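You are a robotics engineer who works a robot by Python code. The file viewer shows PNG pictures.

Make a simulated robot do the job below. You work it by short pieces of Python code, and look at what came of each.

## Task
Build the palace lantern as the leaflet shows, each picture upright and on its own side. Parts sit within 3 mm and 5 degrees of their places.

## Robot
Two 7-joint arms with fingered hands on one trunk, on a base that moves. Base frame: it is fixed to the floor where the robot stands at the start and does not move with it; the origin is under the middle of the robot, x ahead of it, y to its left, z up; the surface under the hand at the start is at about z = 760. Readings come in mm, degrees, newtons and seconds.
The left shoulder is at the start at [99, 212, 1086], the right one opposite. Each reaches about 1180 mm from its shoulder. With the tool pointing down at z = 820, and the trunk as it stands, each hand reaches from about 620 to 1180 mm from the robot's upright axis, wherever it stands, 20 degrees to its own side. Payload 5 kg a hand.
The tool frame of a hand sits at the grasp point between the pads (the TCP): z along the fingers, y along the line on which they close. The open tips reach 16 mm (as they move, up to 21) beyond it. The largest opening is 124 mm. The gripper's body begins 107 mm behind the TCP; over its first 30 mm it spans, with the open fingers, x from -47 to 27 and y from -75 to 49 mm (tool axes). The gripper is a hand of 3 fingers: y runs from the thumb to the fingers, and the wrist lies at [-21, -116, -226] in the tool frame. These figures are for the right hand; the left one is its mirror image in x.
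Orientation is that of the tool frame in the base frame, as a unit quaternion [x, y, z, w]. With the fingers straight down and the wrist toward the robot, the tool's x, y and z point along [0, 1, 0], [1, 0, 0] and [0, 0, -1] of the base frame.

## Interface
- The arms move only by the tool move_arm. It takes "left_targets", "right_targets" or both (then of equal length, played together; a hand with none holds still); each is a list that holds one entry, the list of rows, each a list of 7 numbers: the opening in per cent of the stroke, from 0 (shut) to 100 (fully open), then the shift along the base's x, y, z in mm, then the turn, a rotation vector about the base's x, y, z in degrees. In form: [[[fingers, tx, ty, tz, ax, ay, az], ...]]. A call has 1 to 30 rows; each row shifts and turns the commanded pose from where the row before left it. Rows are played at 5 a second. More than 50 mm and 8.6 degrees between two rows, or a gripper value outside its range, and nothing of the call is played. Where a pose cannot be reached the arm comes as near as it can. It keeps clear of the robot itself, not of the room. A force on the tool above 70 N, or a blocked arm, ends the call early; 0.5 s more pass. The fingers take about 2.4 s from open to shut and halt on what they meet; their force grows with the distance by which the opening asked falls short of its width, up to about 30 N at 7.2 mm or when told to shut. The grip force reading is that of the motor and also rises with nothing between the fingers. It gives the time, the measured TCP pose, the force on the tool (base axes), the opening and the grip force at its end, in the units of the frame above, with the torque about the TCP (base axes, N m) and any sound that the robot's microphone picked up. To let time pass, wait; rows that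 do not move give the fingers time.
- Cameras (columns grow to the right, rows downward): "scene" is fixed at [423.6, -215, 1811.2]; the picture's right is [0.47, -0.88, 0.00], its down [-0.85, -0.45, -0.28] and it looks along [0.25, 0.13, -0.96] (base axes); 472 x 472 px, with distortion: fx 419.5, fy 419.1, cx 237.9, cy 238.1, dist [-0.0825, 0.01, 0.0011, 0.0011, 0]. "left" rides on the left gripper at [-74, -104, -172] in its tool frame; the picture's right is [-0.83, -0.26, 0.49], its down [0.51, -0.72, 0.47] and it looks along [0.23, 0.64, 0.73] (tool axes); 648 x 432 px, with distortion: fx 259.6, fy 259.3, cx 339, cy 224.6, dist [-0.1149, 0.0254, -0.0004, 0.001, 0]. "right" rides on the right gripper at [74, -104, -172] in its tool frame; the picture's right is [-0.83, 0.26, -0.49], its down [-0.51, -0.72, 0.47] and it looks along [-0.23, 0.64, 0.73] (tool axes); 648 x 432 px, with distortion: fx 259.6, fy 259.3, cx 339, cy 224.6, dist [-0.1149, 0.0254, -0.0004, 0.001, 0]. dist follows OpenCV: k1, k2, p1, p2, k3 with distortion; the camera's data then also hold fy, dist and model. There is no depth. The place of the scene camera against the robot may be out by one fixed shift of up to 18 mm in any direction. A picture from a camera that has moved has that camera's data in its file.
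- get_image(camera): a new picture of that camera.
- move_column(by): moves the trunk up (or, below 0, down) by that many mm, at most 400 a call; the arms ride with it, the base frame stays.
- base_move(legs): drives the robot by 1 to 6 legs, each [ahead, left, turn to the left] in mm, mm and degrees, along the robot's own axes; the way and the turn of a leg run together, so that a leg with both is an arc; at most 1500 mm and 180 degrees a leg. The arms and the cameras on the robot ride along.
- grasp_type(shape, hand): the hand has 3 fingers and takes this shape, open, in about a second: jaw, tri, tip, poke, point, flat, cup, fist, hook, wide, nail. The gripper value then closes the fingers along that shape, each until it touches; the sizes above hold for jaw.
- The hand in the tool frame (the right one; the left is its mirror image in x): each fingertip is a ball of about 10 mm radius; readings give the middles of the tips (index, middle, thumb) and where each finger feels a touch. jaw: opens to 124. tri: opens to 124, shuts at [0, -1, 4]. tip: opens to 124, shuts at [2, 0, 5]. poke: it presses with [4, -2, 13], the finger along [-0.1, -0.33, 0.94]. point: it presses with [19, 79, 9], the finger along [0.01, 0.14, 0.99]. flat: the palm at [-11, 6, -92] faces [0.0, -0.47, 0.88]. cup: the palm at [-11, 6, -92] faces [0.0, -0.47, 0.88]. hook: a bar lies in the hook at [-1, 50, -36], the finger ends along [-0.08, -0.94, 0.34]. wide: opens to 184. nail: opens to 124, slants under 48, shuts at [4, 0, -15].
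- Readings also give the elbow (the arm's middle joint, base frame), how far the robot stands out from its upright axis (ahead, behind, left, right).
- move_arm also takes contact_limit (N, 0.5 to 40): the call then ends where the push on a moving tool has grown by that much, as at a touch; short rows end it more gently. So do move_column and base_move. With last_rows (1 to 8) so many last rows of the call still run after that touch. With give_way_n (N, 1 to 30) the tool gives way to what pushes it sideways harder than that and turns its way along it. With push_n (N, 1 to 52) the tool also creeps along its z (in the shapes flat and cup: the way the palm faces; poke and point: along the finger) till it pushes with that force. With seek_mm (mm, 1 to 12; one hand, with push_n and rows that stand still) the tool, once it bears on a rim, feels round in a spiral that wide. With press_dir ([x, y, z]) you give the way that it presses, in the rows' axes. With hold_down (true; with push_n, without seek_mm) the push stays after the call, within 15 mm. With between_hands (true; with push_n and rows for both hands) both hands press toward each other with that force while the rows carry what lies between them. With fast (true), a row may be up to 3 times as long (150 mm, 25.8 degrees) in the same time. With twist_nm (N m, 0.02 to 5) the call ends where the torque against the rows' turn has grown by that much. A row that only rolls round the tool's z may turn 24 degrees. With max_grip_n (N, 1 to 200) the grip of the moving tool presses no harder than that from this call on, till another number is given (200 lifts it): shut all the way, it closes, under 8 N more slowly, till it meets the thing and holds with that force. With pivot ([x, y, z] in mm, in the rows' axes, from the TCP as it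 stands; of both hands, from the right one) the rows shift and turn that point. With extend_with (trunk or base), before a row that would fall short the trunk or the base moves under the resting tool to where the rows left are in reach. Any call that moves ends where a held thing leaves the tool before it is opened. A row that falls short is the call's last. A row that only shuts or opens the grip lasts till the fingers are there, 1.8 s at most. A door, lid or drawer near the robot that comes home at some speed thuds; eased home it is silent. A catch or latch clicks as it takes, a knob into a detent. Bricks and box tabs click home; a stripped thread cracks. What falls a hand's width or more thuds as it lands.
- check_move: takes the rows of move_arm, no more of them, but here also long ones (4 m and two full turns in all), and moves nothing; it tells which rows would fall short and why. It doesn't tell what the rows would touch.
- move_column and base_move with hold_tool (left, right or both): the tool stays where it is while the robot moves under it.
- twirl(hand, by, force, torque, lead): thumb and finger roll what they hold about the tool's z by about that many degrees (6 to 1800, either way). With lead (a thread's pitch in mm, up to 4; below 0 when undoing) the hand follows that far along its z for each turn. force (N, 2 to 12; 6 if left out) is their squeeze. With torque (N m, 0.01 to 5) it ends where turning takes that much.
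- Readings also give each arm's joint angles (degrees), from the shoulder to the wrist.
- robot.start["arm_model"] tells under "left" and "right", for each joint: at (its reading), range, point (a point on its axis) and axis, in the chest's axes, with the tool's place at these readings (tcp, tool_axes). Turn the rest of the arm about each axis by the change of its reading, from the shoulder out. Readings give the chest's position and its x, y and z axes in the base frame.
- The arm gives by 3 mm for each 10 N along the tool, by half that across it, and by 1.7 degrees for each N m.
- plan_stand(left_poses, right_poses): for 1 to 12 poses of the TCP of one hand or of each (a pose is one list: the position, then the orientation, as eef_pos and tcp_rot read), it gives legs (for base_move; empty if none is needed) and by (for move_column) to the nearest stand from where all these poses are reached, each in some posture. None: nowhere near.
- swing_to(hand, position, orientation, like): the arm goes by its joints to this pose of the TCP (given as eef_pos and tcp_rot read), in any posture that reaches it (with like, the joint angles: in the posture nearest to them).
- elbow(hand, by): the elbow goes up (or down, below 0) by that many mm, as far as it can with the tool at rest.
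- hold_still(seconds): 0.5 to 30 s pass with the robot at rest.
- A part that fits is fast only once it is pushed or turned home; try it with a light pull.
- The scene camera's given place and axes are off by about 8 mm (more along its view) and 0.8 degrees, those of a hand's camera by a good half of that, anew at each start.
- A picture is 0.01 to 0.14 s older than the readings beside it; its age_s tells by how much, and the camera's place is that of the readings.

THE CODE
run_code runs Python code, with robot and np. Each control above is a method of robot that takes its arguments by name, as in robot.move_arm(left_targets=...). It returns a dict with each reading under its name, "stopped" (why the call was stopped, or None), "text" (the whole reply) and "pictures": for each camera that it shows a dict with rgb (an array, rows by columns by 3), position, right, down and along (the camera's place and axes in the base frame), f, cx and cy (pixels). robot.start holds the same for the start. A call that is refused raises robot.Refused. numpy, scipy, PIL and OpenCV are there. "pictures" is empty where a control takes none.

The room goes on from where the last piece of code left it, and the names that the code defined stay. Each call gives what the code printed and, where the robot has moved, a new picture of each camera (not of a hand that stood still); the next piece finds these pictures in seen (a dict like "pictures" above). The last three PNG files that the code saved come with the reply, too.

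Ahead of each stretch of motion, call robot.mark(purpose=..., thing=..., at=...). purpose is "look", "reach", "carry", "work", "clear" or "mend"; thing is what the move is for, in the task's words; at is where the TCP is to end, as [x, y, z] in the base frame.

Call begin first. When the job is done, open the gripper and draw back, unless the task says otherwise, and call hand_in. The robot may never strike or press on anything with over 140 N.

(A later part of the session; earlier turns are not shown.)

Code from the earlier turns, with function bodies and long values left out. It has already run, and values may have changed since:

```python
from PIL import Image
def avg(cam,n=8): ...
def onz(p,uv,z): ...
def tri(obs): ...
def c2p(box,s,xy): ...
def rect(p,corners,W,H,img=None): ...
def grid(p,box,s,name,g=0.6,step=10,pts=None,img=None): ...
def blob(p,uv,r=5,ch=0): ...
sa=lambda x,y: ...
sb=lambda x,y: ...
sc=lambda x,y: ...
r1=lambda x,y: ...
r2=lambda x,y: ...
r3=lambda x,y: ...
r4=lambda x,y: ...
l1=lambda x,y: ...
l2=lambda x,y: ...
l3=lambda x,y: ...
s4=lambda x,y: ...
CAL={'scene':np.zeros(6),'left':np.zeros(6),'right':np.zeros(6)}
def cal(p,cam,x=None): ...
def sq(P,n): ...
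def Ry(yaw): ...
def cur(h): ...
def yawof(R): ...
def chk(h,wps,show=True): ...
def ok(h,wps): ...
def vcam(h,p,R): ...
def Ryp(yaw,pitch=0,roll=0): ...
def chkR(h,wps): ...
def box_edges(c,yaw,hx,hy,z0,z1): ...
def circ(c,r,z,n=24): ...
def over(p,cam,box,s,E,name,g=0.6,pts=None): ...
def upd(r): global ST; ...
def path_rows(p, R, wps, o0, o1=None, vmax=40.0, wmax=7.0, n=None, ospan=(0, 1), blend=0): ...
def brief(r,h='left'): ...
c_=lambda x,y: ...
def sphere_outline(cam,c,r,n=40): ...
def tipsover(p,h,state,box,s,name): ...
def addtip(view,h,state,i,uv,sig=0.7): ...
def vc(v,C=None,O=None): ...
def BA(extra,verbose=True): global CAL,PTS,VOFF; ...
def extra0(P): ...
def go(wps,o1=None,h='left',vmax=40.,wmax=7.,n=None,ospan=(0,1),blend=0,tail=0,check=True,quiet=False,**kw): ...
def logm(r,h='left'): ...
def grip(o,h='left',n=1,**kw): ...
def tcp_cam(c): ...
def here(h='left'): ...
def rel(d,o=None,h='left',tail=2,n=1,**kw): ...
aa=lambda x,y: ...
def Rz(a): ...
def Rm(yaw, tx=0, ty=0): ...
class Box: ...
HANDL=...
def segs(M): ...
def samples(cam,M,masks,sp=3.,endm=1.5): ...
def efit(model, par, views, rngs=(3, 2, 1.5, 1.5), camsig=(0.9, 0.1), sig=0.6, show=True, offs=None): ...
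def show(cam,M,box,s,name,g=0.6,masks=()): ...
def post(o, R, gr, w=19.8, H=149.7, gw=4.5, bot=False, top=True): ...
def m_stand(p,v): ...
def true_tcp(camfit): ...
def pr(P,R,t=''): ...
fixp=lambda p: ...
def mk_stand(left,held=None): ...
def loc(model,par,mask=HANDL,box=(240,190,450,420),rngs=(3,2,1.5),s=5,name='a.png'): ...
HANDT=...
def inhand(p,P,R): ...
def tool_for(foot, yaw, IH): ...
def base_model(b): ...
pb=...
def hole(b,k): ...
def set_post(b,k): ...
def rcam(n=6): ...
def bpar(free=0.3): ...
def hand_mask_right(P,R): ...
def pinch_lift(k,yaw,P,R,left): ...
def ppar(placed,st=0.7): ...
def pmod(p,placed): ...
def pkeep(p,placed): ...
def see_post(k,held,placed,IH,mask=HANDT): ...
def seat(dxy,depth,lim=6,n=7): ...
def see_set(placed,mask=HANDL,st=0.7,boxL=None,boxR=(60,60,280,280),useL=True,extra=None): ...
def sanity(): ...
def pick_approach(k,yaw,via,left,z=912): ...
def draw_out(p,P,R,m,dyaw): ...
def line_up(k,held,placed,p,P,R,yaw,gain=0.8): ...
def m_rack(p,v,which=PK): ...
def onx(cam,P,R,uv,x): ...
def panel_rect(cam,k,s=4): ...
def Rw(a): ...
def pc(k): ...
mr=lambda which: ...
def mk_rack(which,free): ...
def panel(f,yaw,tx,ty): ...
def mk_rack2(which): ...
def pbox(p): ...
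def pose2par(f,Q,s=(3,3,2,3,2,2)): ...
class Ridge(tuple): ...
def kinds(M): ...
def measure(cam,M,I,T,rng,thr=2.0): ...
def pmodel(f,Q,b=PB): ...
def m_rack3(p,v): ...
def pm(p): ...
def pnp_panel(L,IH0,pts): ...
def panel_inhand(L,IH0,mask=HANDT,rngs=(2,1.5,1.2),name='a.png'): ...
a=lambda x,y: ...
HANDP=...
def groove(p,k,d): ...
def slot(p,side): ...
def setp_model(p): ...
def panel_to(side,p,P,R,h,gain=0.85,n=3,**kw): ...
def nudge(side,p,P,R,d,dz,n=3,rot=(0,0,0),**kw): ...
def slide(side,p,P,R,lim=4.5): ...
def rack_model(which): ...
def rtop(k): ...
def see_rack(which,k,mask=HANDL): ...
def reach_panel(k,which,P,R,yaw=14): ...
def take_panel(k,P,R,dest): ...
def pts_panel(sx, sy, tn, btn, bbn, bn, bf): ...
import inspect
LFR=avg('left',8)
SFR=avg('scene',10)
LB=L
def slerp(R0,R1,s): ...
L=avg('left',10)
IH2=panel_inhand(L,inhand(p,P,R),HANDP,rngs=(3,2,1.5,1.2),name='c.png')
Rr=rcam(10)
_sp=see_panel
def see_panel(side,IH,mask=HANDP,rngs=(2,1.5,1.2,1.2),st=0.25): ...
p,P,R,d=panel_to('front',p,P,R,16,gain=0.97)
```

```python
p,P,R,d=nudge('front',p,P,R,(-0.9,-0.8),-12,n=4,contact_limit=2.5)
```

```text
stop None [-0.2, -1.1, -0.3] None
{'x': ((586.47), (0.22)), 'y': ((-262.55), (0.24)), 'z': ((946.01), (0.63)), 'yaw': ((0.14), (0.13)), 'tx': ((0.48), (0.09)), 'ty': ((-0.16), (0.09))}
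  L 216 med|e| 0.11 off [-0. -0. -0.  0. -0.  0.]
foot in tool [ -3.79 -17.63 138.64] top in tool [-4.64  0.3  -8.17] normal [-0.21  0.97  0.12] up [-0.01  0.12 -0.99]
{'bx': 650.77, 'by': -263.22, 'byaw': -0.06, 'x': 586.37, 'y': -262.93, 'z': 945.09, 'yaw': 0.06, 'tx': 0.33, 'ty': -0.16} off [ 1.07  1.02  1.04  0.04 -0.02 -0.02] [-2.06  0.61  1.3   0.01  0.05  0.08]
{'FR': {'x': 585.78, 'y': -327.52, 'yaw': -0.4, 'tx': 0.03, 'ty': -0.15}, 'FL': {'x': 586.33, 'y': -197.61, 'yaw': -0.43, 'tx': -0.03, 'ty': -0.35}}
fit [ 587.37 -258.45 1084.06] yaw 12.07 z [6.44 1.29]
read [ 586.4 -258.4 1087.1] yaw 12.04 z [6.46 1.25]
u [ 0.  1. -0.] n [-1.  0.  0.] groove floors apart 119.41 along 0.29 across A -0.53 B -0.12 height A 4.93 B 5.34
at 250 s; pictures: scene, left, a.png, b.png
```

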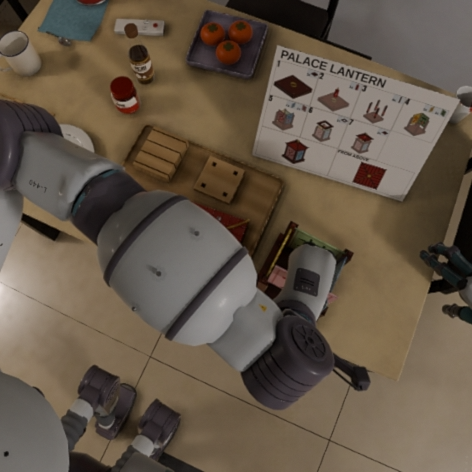

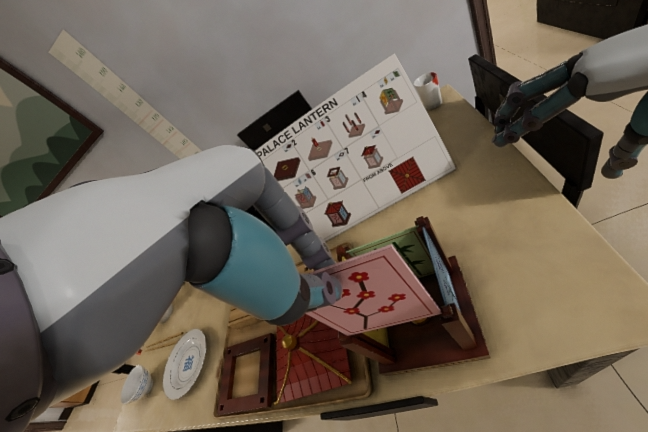

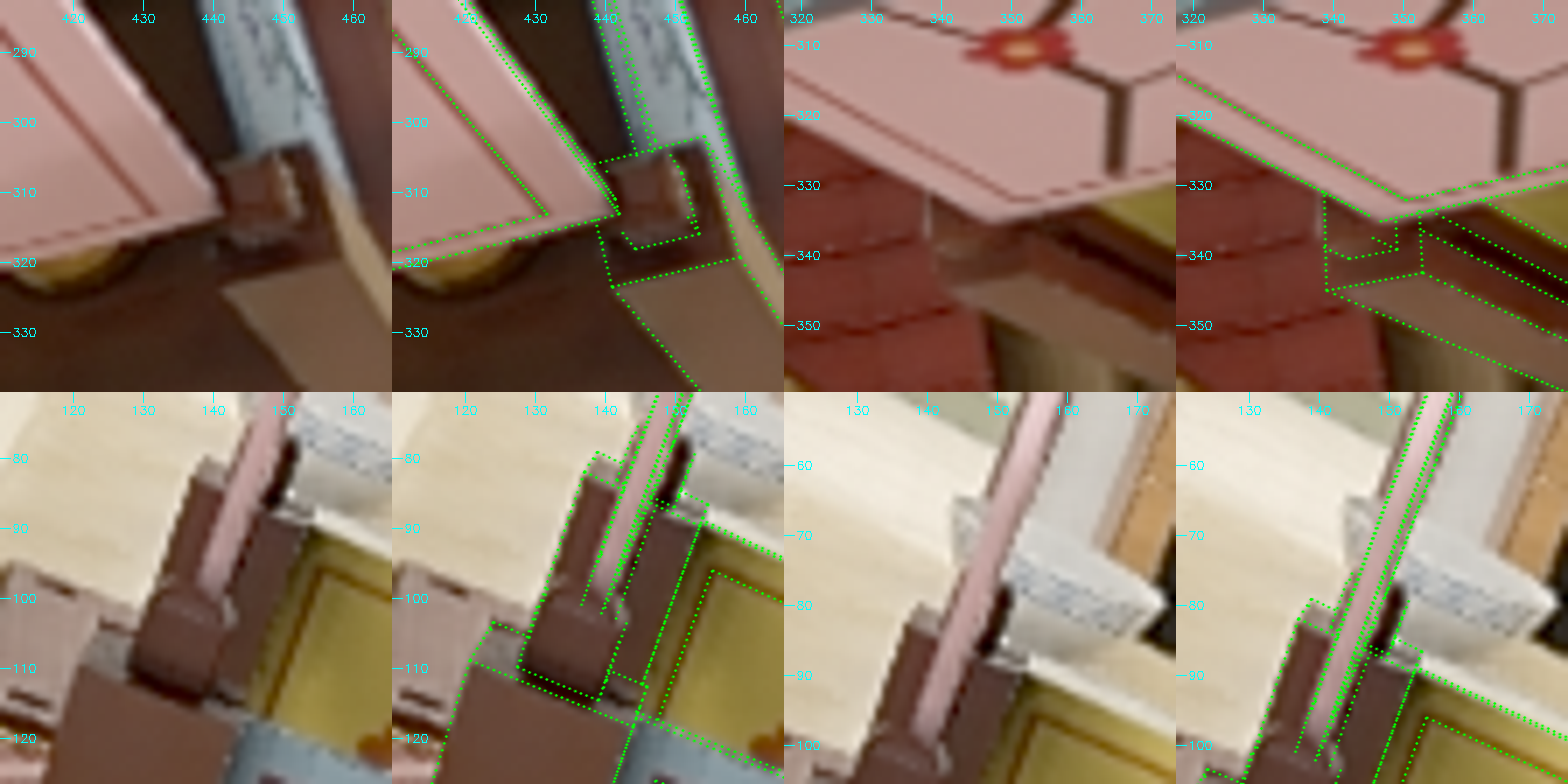

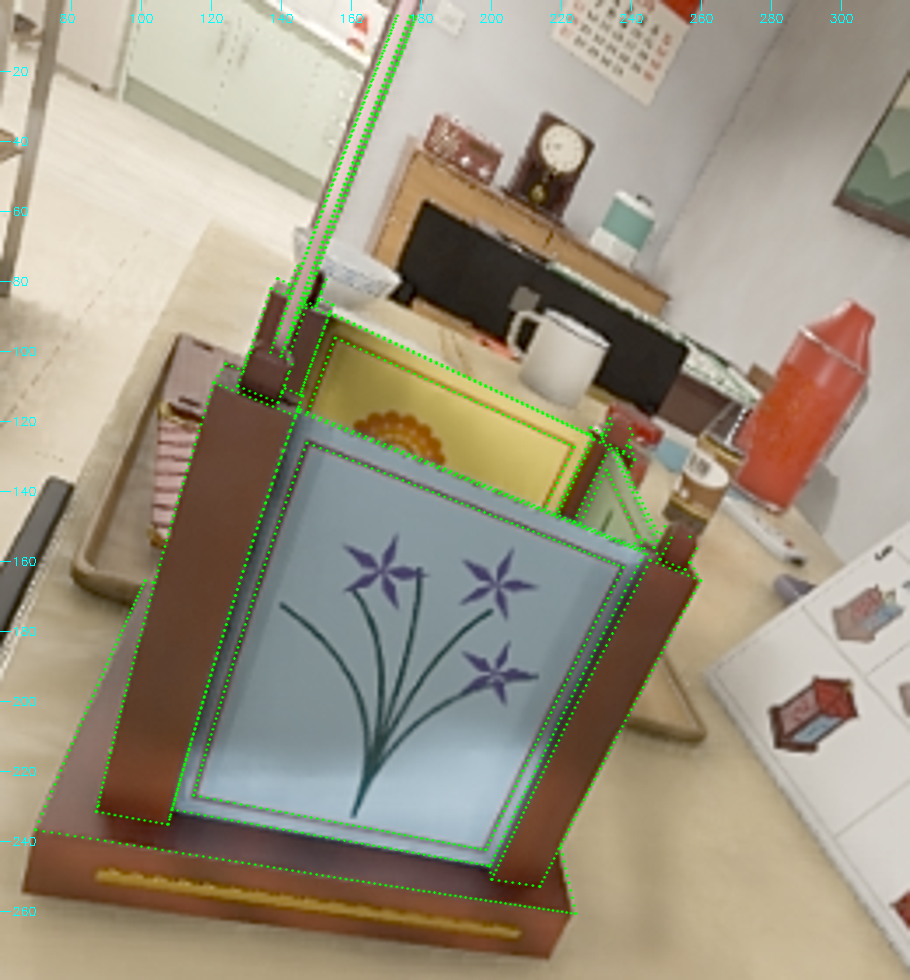

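```python
IH=inhand(p,P,R)
r=upd(robot.move_arm(left_targets=[[[0.,-0.04,0,-2.0,0,0,0]]*5+[[0.,0,0,0,0,0,0]]],contact_limit=2)); print(r['stopped'],r['left_wrist_force'])
p,P,R,d=see_panel('front',IH)
```

```text
None [-0.1, -0.5, -0.3]
{'x': ((586.34), (0.21)), 'y': ((-262.55), (0.24)), 'z': ((934.83), (0.61)), 'yaw': ((0.93), (0.13)), 'tx': ((0.76), (0.09)), 'ty': ((-0.23), (0.09))}
  L 221 med|e| 0.10 off [-0. -0. -0.  0. -0.  0.]
foot in tool [ -3.77 -18.21 138.86] top in tool [-4.9   0.5  -7.85] normal [-0.19  0.97  0.13] up [-0.01  0.13 -0.99]
{'bx': 650.76, 'by': -263.12, 'byaw': -0.1, 'x': 585.63, 'y': -263.46, 'z': 933.94, 'yaw': 0.6, 'tx': 0.69, 'ty': -0.22} off [1.38 1.15 0.84 0.02 0.05 0.07] [-1.98  0.24  1.68  0.01  0.01  0.04]
{'FR': {'x': 585.76, 'y': -327.43, 'yaw': -0.48, 'tx': 0.13, 'ty': -0.14}, 'FL': {'x': 586.21, 'y': -197.77, 'yaw': -0.9, 'tx': -0.34, 'ty': -0.54}}
fit [ 587.39 -258.83 1072.92] yaw 11.98 z [6.39 1.31]
read [ 587.5 -259.  1075.3] yaw 12.04 z [6.46 1.25]
u [-0.01  1.   -0.  ] n [-1.   -0.01  0.  ] groove floors apart 118.64 along 0.03 across A -0.07 B 0.16 height A -6.28 B -5.72
at 251 s; pictures: scene, left, a.png, b.png
```

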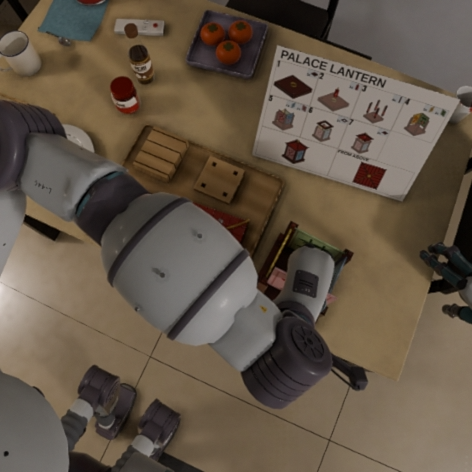

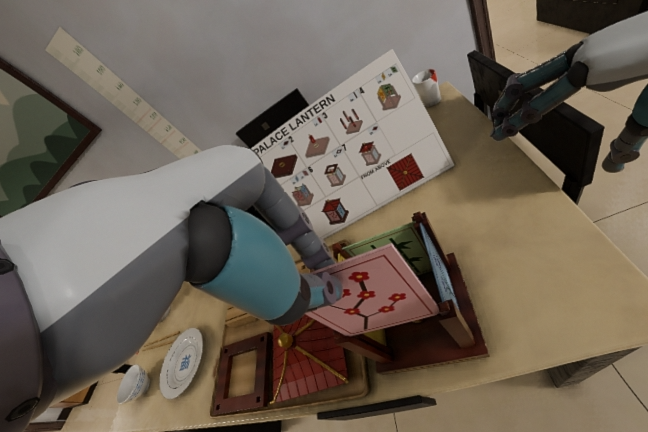

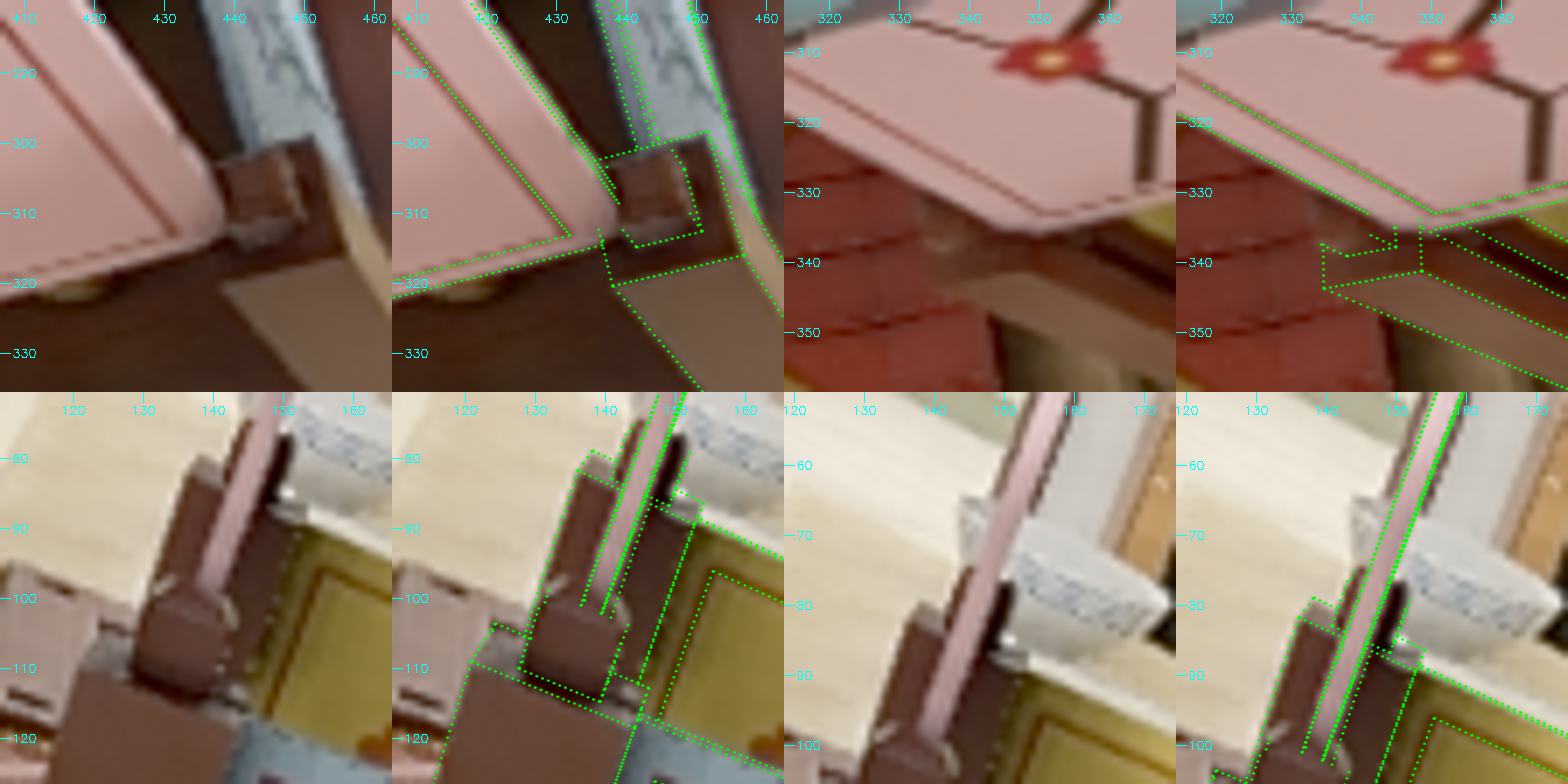

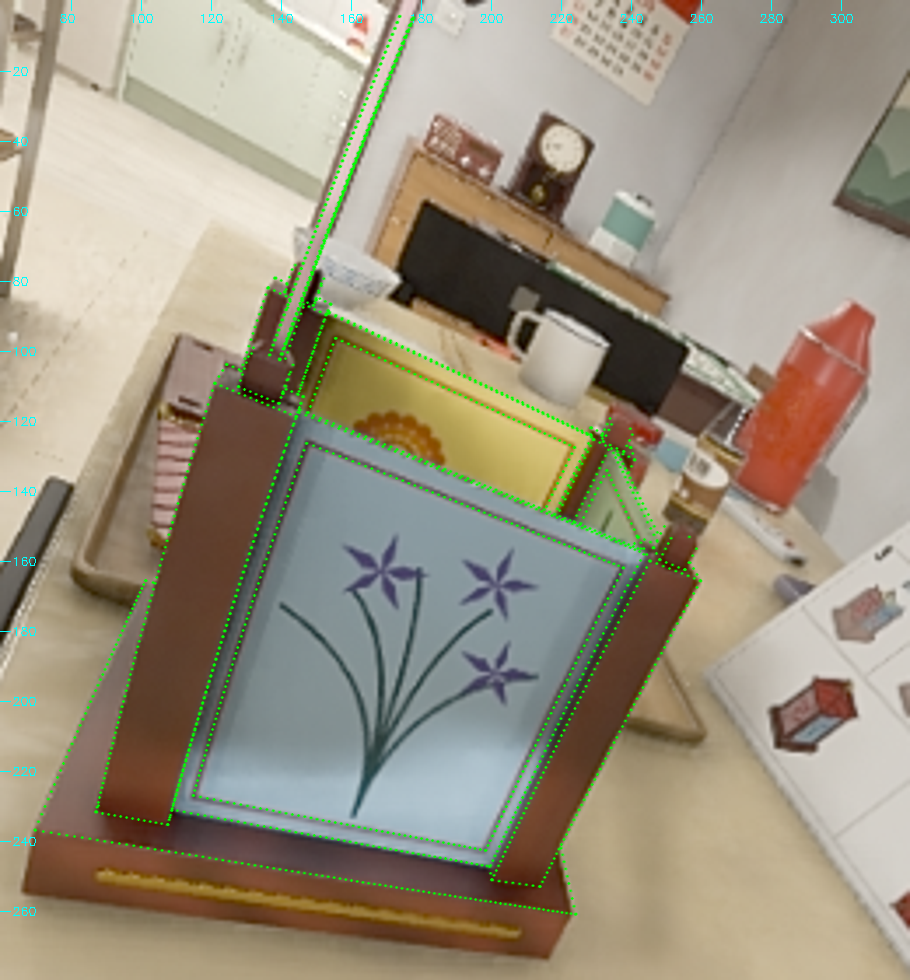

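```python
IH=slide('front',p,P,R)
p,P,R,d=see_panel('front',IH)
```

```text
left t 258.4 stop: stopped in row 27 (left hand): the force on the tool changed by as much as was asked; the commanded pose now lies on the row's line, as far along as the tool got pos [ 584.7 -258.   930.4] yaw 11.89 zaxis [6.96 1.13] F [-0.2, -0.6, 0.2] T [0.0, -0.03, 0.0] w 0.2 g 13.7
    left_mean force : [-0.36, 0.39, 2.47]
    left_touch : [[-4.2, 0.2, 4.9], None, [-4.2, -3.5, 3.4]]
    right_mean force : [0.37, -0.39, -0.32]
    left joints allow a turn about the tool's z of : [270.0, -60.0]
    stopped in row 27 (left hand) : the force on the tool changed by as much as was asked; the commanded pose now lies on the row's line, as far along as the tool got
    tips [[-4.8, 7.3, 5.0], [12.3, -2.1, -70.4], [-1.6, -9.8, 2.9]] elbow [552.2, 152.9, 1224.7] J [144.6, -2.6, -96.0, 109.7, 67.7, -101.6, 122.0]
{'x': ((586.38), (0.33)), 'y': ((-263.95), (0.57)), 'z': ((791.1), (0.92)), 'yaw': ((0.56), (0.17)), 'tx': ((0.02), (0.14)), 'ty': ((0.32), (0.19))}
  L 159 med|e| 0.11 off [-0. -0. -0.  0. -0.  0.]
foot in tool [ -4.36 -18.01 138.63] top in tool [-4.86  0.49 -8.11] normal [-0.2   0.97  0.12] up [-0.    0.13 -0.99]
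{'bx': 650.67, 'by': -263.01, 'byaw': -0.13, 'x': 585.87, 'y': -263.55, 'z': 789.81, 'yaw': 0.64, 'tx': -0.02, 'ty': 0.27} off [ 0.46  1.23  1.11 -0.04  0.01 -0.04] [-2.4   0.47  0.97  0.09  0.09  0.03]
{'FR': {'x': 585.79, 'y': -327.65, 'yaw': -0.44, 'tx': 0.01, 'ty': -0.02}, 'FL': {'x': 586.12, 'y': -197.65, 'yaw': -1.36, 'tx': -0.49, 'ty': -0.44}}
fit [ 585.61 -257.89  929.1 ] yaw 12.10 z [7.   0.97]
read [ 584.7 -258.   930.4] yaw 11.89 z [6.96 1.13]
u [-0.01  1.   -0.  ] n [-1.   -0.01  0.  ] groove floors apart 118.89 along -0.22 across A -0.64 B -0.55 height A -149.88 B -150.38
at 258 s; pictures: scene, left, a.png, b.png
```

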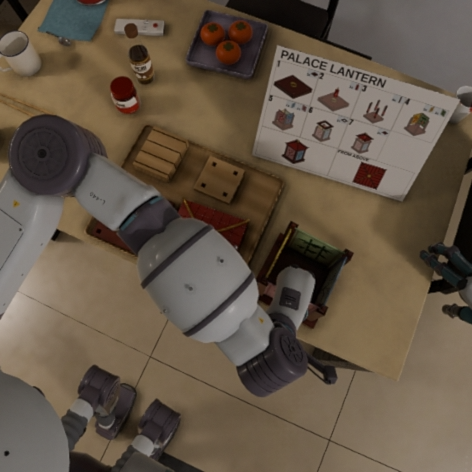

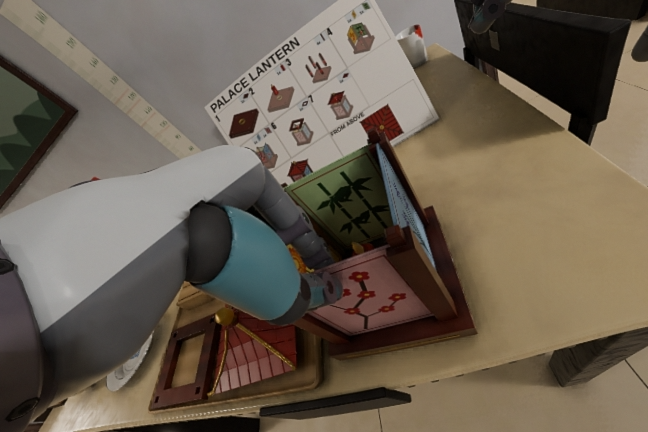

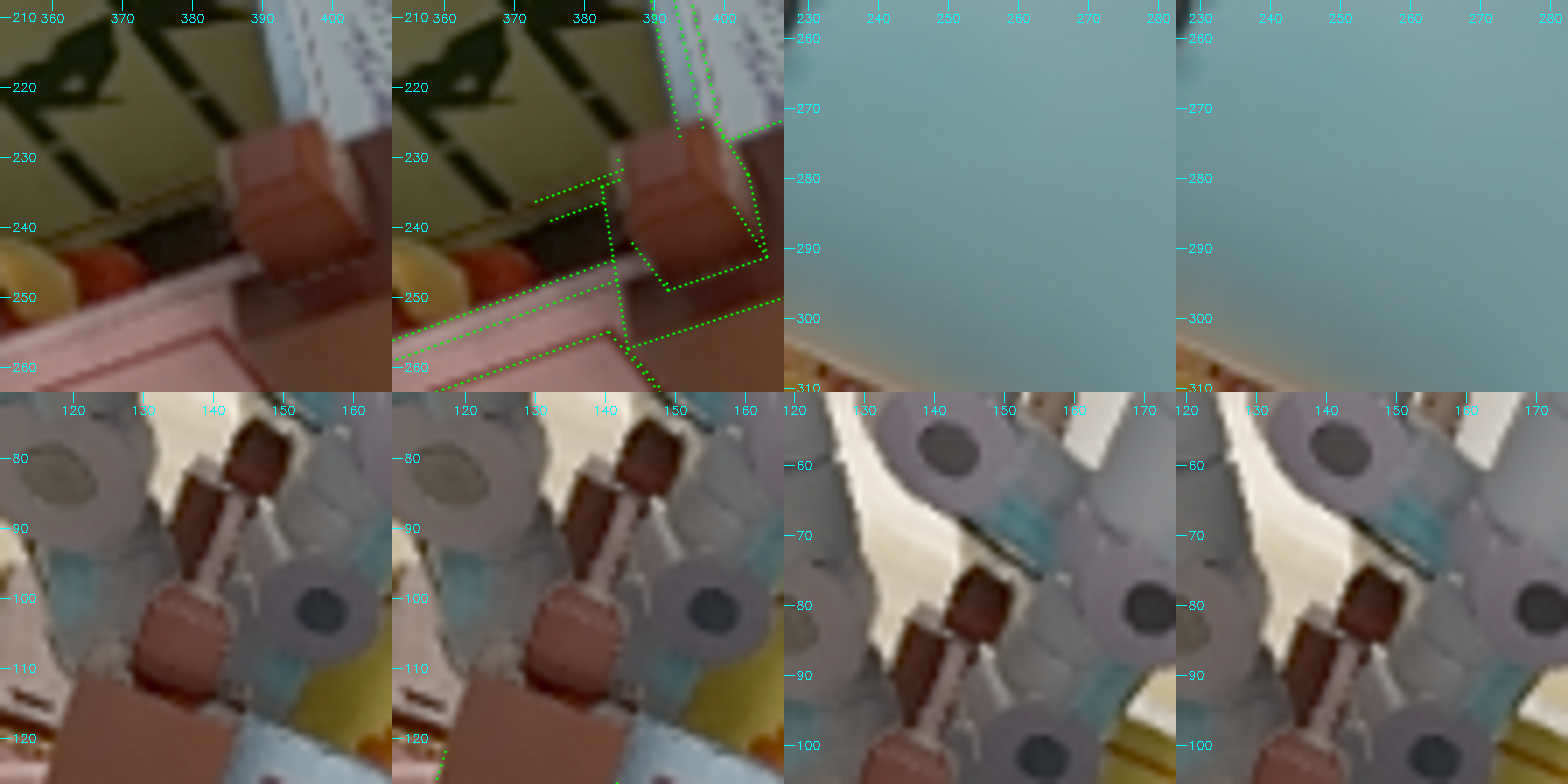

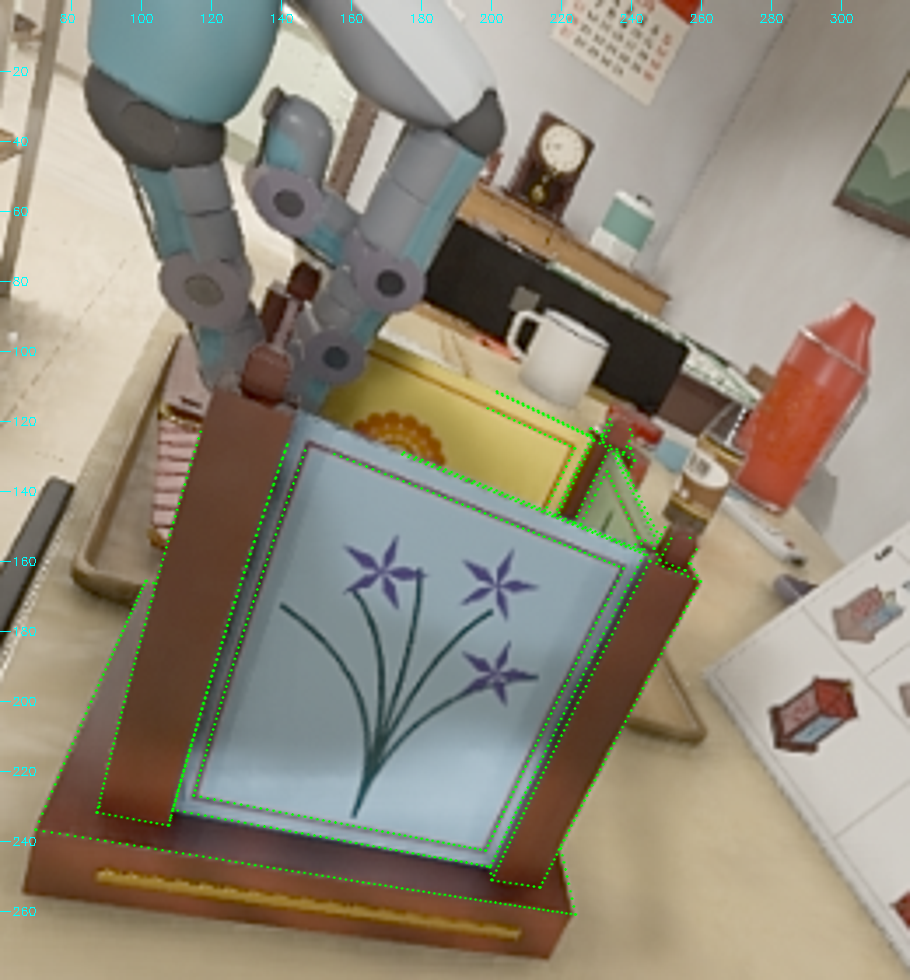

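```python
LFRONT=avg('left',8)
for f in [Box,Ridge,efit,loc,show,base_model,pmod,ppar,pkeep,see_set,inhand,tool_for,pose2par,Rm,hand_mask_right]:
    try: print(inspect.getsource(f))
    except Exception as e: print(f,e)
print(HANDL,HANDT,HANDP)
```

```text
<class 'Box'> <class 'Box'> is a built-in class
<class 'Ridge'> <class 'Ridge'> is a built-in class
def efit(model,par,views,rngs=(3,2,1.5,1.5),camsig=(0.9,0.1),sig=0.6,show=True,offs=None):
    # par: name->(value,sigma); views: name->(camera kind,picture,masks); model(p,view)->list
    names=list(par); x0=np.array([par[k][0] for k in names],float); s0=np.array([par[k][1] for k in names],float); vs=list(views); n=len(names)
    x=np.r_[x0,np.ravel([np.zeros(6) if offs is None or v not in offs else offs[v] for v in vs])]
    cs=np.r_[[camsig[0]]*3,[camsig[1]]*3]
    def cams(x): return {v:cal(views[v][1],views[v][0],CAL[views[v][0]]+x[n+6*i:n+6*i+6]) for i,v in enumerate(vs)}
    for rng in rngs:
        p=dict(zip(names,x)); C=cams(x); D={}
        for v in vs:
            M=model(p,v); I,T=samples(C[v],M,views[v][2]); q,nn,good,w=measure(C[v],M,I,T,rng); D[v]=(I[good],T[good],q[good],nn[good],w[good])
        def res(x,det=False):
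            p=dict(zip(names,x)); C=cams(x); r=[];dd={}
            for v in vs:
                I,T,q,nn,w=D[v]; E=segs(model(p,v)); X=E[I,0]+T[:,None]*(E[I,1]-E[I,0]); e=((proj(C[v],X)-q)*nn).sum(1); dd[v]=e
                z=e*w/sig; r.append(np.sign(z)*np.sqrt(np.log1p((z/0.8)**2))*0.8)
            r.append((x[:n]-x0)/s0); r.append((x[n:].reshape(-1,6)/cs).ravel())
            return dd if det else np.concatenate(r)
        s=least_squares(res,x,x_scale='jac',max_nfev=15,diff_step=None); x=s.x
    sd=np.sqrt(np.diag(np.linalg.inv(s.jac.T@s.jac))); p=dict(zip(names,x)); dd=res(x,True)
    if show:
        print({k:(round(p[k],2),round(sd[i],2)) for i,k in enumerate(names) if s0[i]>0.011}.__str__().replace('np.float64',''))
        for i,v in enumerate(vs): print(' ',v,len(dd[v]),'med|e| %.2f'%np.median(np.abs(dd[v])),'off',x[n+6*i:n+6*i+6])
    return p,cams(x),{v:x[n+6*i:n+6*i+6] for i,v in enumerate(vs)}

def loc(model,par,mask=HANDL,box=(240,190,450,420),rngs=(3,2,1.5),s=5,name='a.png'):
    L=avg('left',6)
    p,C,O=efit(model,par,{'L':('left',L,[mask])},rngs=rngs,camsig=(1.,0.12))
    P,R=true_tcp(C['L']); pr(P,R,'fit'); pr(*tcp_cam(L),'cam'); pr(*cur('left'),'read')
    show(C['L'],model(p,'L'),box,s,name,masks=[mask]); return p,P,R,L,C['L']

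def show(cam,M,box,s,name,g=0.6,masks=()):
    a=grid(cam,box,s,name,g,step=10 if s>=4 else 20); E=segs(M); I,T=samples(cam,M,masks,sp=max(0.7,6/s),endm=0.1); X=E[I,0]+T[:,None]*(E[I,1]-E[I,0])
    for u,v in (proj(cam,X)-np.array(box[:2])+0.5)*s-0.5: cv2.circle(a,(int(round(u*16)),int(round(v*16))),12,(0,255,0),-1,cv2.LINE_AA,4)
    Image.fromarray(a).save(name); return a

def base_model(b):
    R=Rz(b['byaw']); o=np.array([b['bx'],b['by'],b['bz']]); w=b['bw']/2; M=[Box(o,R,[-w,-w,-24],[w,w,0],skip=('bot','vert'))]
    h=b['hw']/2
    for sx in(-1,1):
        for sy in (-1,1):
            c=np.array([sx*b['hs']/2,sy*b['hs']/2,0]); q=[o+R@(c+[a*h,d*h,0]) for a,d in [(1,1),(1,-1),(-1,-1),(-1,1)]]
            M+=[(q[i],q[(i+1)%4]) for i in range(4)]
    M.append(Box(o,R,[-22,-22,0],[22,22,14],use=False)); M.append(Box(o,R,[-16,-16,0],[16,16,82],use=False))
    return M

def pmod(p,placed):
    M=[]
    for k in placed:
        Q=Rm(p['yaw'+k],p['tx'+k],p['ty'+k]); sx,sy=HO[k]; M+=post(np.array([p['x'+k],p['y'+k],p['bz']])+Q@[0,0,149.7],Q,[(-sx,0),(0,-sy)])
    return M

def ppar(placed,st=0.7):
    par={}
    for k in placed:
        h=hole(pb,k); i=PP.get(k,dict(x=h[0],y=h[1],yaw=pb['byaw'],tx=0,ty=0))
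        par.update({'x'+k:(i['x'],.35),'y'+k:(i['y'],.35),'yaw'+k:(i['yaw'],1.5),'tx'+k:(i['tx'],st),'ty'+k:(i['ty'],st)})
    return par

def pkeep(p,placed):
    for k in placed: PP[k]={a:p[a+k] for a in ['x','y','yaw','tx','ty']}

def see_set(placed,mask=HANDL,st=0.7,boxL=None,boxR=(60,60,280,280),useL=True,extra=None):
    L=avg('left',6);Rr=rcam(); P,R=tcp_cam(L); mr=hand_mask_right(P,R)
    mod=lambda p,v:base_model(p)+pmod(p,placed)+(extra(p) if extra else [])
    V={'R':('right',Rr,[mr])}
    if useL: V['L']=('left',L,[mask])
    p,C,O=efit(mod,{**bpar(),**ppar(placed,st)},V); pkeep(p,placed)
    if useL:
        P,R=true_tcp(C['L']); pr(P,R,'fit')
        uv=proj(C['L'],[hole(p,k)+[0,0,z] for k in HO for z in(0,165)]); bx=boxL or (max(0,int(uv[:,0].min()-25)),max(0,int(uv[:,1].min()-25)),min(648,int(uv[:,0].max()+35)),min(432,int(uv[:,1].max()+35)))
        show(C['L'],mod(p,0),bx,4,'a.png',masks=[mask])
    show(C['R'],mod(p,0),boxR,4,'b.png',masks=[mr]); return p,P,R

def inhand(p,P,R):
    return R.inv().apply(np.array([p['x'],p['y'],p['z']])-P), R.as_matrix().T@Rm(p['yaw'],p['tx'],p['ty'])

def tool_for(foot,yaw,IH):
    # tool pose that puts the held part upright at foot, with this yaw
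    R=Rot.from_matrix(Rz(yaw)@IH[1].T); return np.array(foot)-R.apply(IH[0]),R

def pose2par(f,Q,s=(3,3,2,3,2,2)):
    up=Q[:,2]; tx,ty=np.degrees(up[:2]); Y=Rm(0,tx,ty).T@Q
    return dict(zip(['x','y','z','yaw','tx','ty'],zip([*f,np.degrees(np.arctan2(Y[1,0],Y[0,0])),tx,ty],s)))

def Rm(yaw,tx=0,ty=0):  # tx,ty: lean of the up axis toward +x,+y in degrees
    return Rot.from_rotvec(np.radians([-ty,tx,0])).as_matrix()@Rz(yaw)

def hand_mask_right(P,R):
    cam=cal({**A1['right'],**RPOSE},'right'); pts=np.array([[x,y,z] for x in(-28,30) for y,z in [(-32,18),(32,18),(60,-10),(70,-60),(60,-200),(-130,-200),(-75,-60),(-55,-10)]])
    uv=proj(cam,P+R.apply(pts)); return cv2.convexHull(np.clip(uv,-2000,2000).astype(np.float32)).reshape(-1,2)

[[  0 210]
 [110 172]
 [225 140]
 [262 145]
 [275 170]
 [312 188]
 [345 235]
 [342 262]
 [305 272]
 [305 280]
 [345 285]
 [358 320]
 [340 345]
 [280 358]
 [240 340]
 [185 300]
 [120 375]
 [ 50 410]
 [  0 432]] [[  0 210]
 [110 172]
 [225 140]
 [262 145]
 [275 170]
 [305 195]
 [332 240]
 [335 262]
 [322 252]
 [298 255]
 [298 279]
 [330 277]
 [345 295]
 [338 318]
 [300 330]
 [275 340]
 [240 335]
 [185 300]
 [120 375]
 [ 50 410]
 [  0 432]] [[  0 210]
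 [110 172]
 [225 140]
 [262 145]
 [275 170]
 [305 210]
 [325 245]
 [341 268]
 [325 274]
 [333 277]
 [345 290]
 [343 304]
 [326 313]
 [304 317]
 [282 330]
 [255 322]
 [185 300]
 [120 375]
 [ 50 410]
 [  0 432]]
at 258 s; pictures: none, as the robot has not moved
```

```python
grid(LFRONT,(130,280,350,430),6,'a.png'); grid(LFR,(310,310,560,432),6,'b.png'); grid(SFR,(70,160,270,310),6,'c.png')
```

```text
at 258 s; pictures: a.png, b.png, c.png
```

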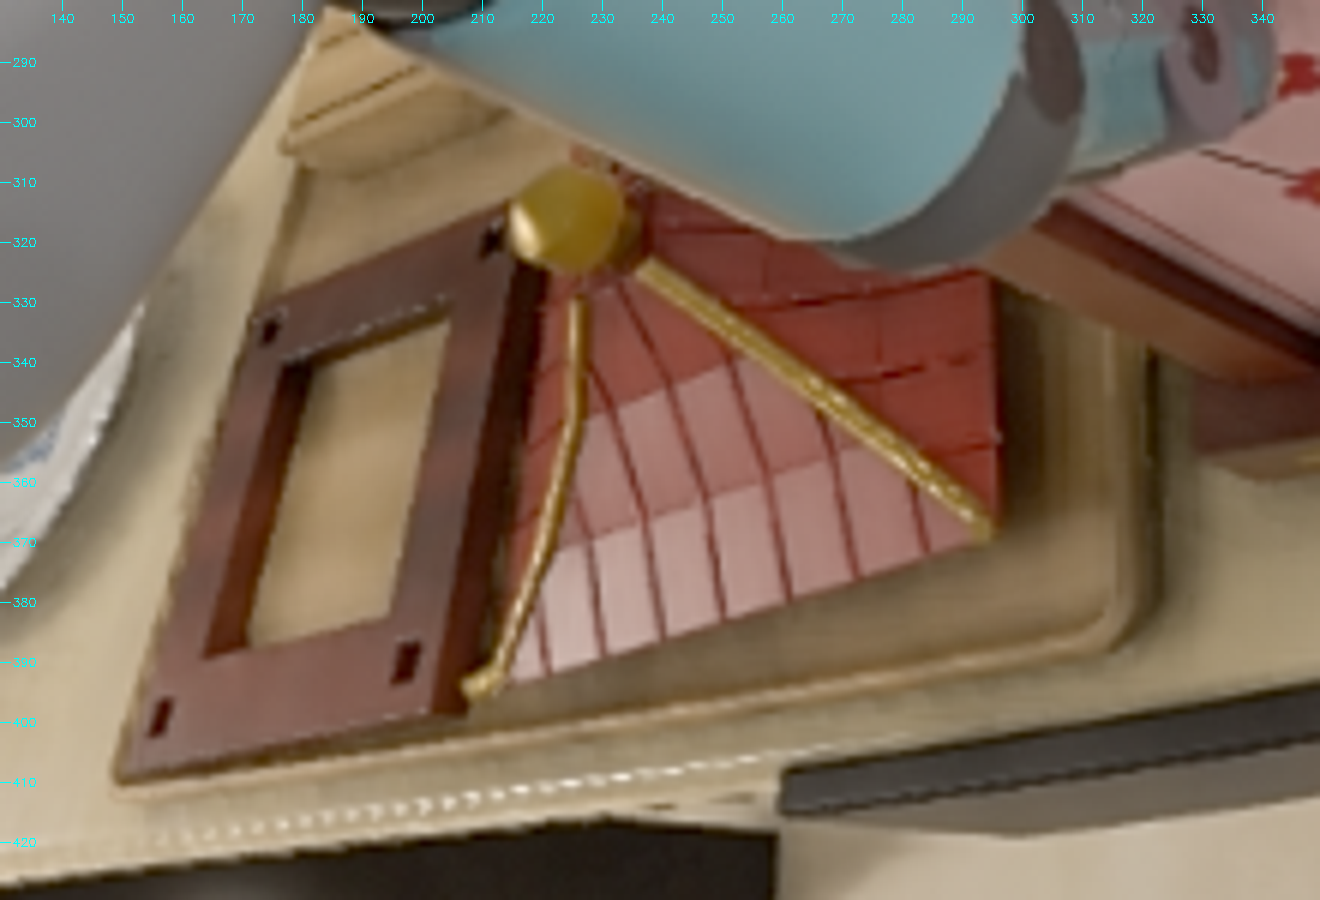

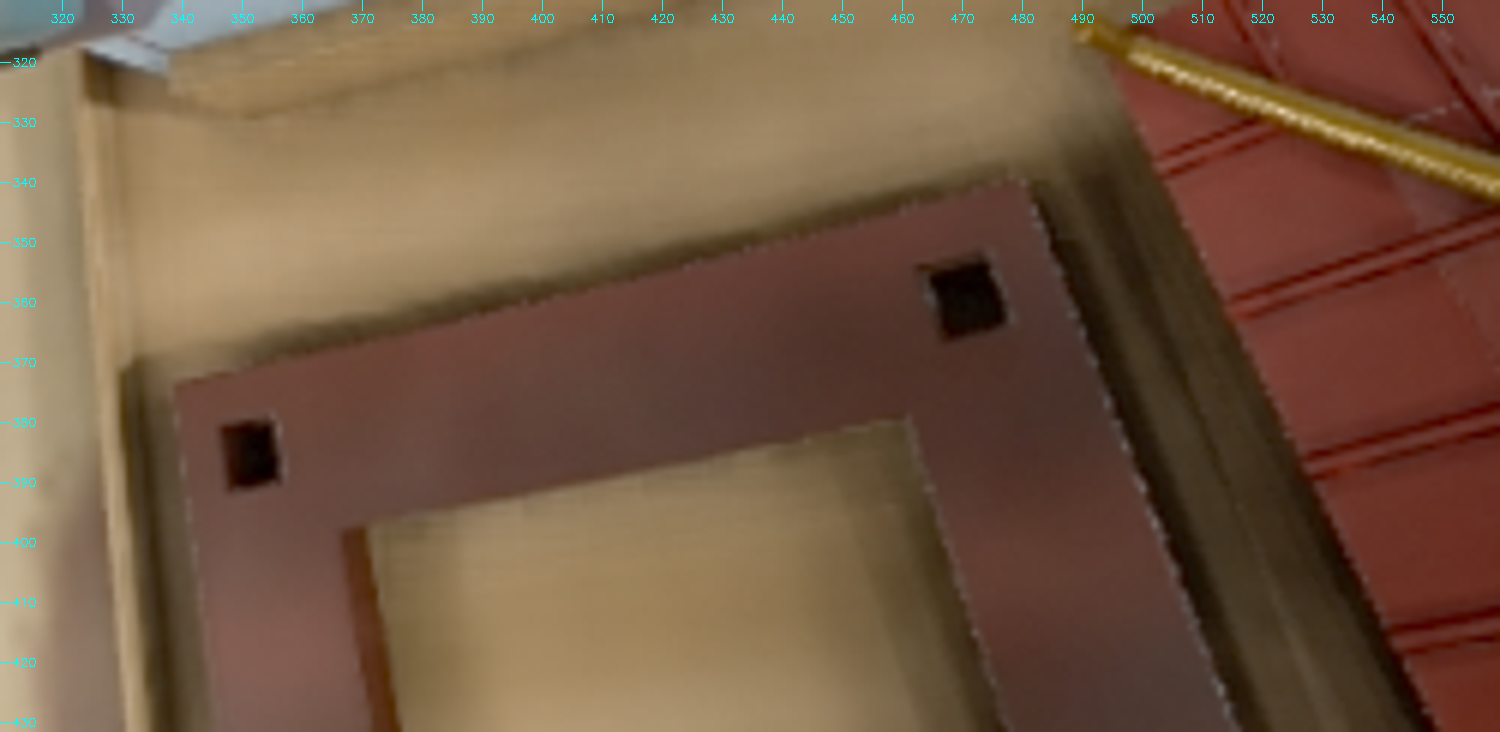

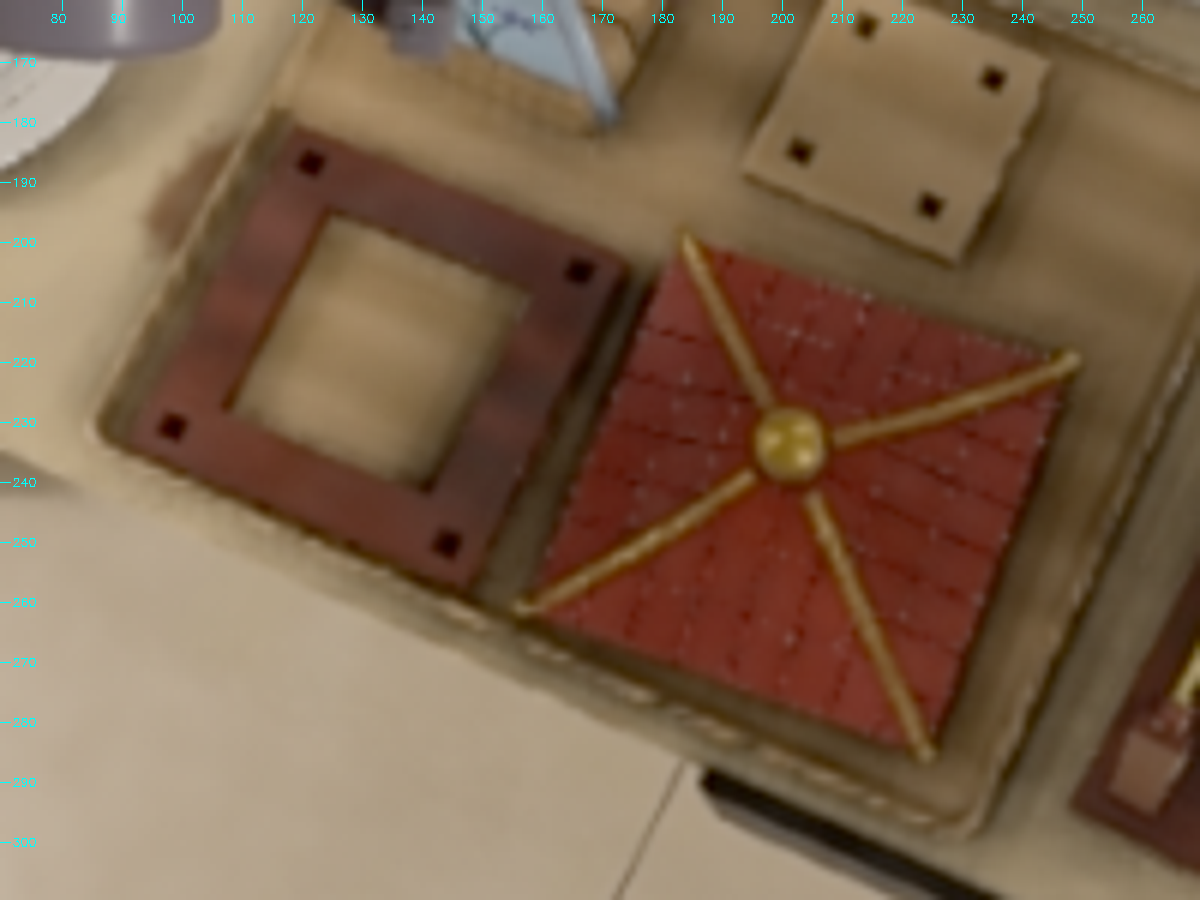

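```python
print([k for k in dir(Box) if not k.startswith('__')], CAL, pb, bpar())
```

```text
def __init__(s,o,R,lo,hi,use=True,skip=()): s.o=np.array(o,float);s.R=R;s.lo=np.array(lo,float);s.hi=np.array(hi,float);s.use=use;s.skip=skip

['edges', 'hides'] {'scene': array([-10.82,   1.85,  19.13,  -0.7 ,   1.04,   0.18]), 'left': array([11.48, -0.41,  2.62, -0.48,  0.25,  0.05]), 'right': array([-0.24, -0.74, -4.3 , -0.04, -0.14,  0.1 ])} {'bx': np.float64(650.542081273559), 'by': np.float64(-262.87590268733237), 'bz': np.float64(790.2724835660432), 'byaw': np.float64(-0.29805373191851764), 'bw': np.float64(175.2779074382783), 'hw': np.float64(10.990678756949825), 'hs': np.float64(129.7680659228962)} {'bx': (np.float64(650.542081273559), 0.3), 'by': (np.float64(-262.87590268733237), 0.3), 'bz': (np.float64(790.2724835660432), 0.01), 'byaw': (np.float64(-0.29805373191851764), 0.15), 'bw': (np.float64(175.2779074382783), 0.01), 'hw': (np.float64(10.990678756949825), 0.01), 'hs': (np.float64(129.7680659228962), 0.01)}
at 258 s; pictures: none, as the robot has not moved
```

```python
def frame_m(o,Q,w,wi,t,hs,hw,holes=True):
    # o: middle of the top face
    o=np.array(o,float); w=w/2; wi=wi/2; M=[]; e=0.02
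    for lo,hi in [((wi,-w),(w,w)),((-w,-w),(-wi,w)),((-w,wi),(w,w)),((-w,-w),(w,-wi))]:
        M.append(Box(o,Q,[lo[0],lo[1],-t],[hi[0],hi[1],0],use=False))
    sq=[(1,1),(1,-1),(-1,-1),(-1,1)]
    for a in (w,wi):
        for z in (0,-t):
            q=[o+Q@np.array([sx*a,sy*a,z]) for sx,sy in sq]; M+=[(q[i],q[(i+1)%4]) for i in range(4)]
    for sx,sy in sq: M.append((o+Q@np.array([sx*w,sy*w,0]),o+Q@np.array([sx*w,sy*w,-t])))
    if holes:
        for sx,sy in sq:
            c=np.array([sx*hs/2,sy*hs/2,0]); q=[o+Q@(c+[a*hw/2,d*hw/2,0]) for a,d in sq]; M+=[(q[i],q[(i+1)%4]) for i in range(4)]
    return M
fm=lambda p,v=0: frame_m([p['x'],p['y'],p['z']],Rm(p['yaw'],p['tx'],p['ty']),p['w'],p['wi'],p['t'],p['fhs'],p['fhw'])
par=dict(x=(602.5,3),y=(174.3,3),z=(779,3),yaw=(5,2),tx=(0,.01),ty=(0,.01),w=(158,4),wi=(96,4),t=(11,3),fhs=(129.9,0.3),fhw=(10.5,1))
roofmask=[np.array([[212,300],[240,300],[240,400],[204,400],[214,330]])]
V={'F':('left',LFRONT,[HANDP]+roofmask),'B':('left',LFR,[HANDL]),'B2':('left',LB,[HANDP]),'S':('scene',SFR,[])}
pf,C,O=efit(fm,par,V,rngs=(4,3,2,1.5,1.2),camsig=(1.2,0.12))
a=show(C['F'],fm(pf),(130,300,250,420),6,'a.png'); b=show(C['S'],fm(pf),(70,160,190,280),6,'a.png'); Image.fromarray(np.hstack([a,b])).save('a.png')
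show(C['B'],fm(pf),(310,310,560,432),6,'b.png'); show(C['B2'],fm(pf),(360,330,540,432),7,'c.png')
```

```text
{'x': ((602.23), (0.8)), 'y': ((174.49), (0.89)), 'z': ((777.9), (1.03)), 'yaw': ((5.15), (0.09)), 'w': ((160.27), (0.34)), 'wi': ((100.5), (0.24)), 't': ((13.6), (0.32)), 'fhs': ((129.98), (0.24)), 'fhw': ((11.01), (0.24))}
  F 180 med|e| 0.14 off [-0.39 -0.44 -0.39  0.07 -0.03 -0.  ]
  B 294 med|e| 0.17 off [-0.11 -0.11  0.12 -0.03  0.02 -0.02]
  B2 203 med|e| 0.12 off [ 0.34  0.42 -0.1  -0.02  0.05 -0.01]
  S 188 med|e| 0.29 off [ 0.06 -0.14  0.29  0.02  0.01  0.  ]
at 258 s; pictures: a.png, b.png, c.png
```

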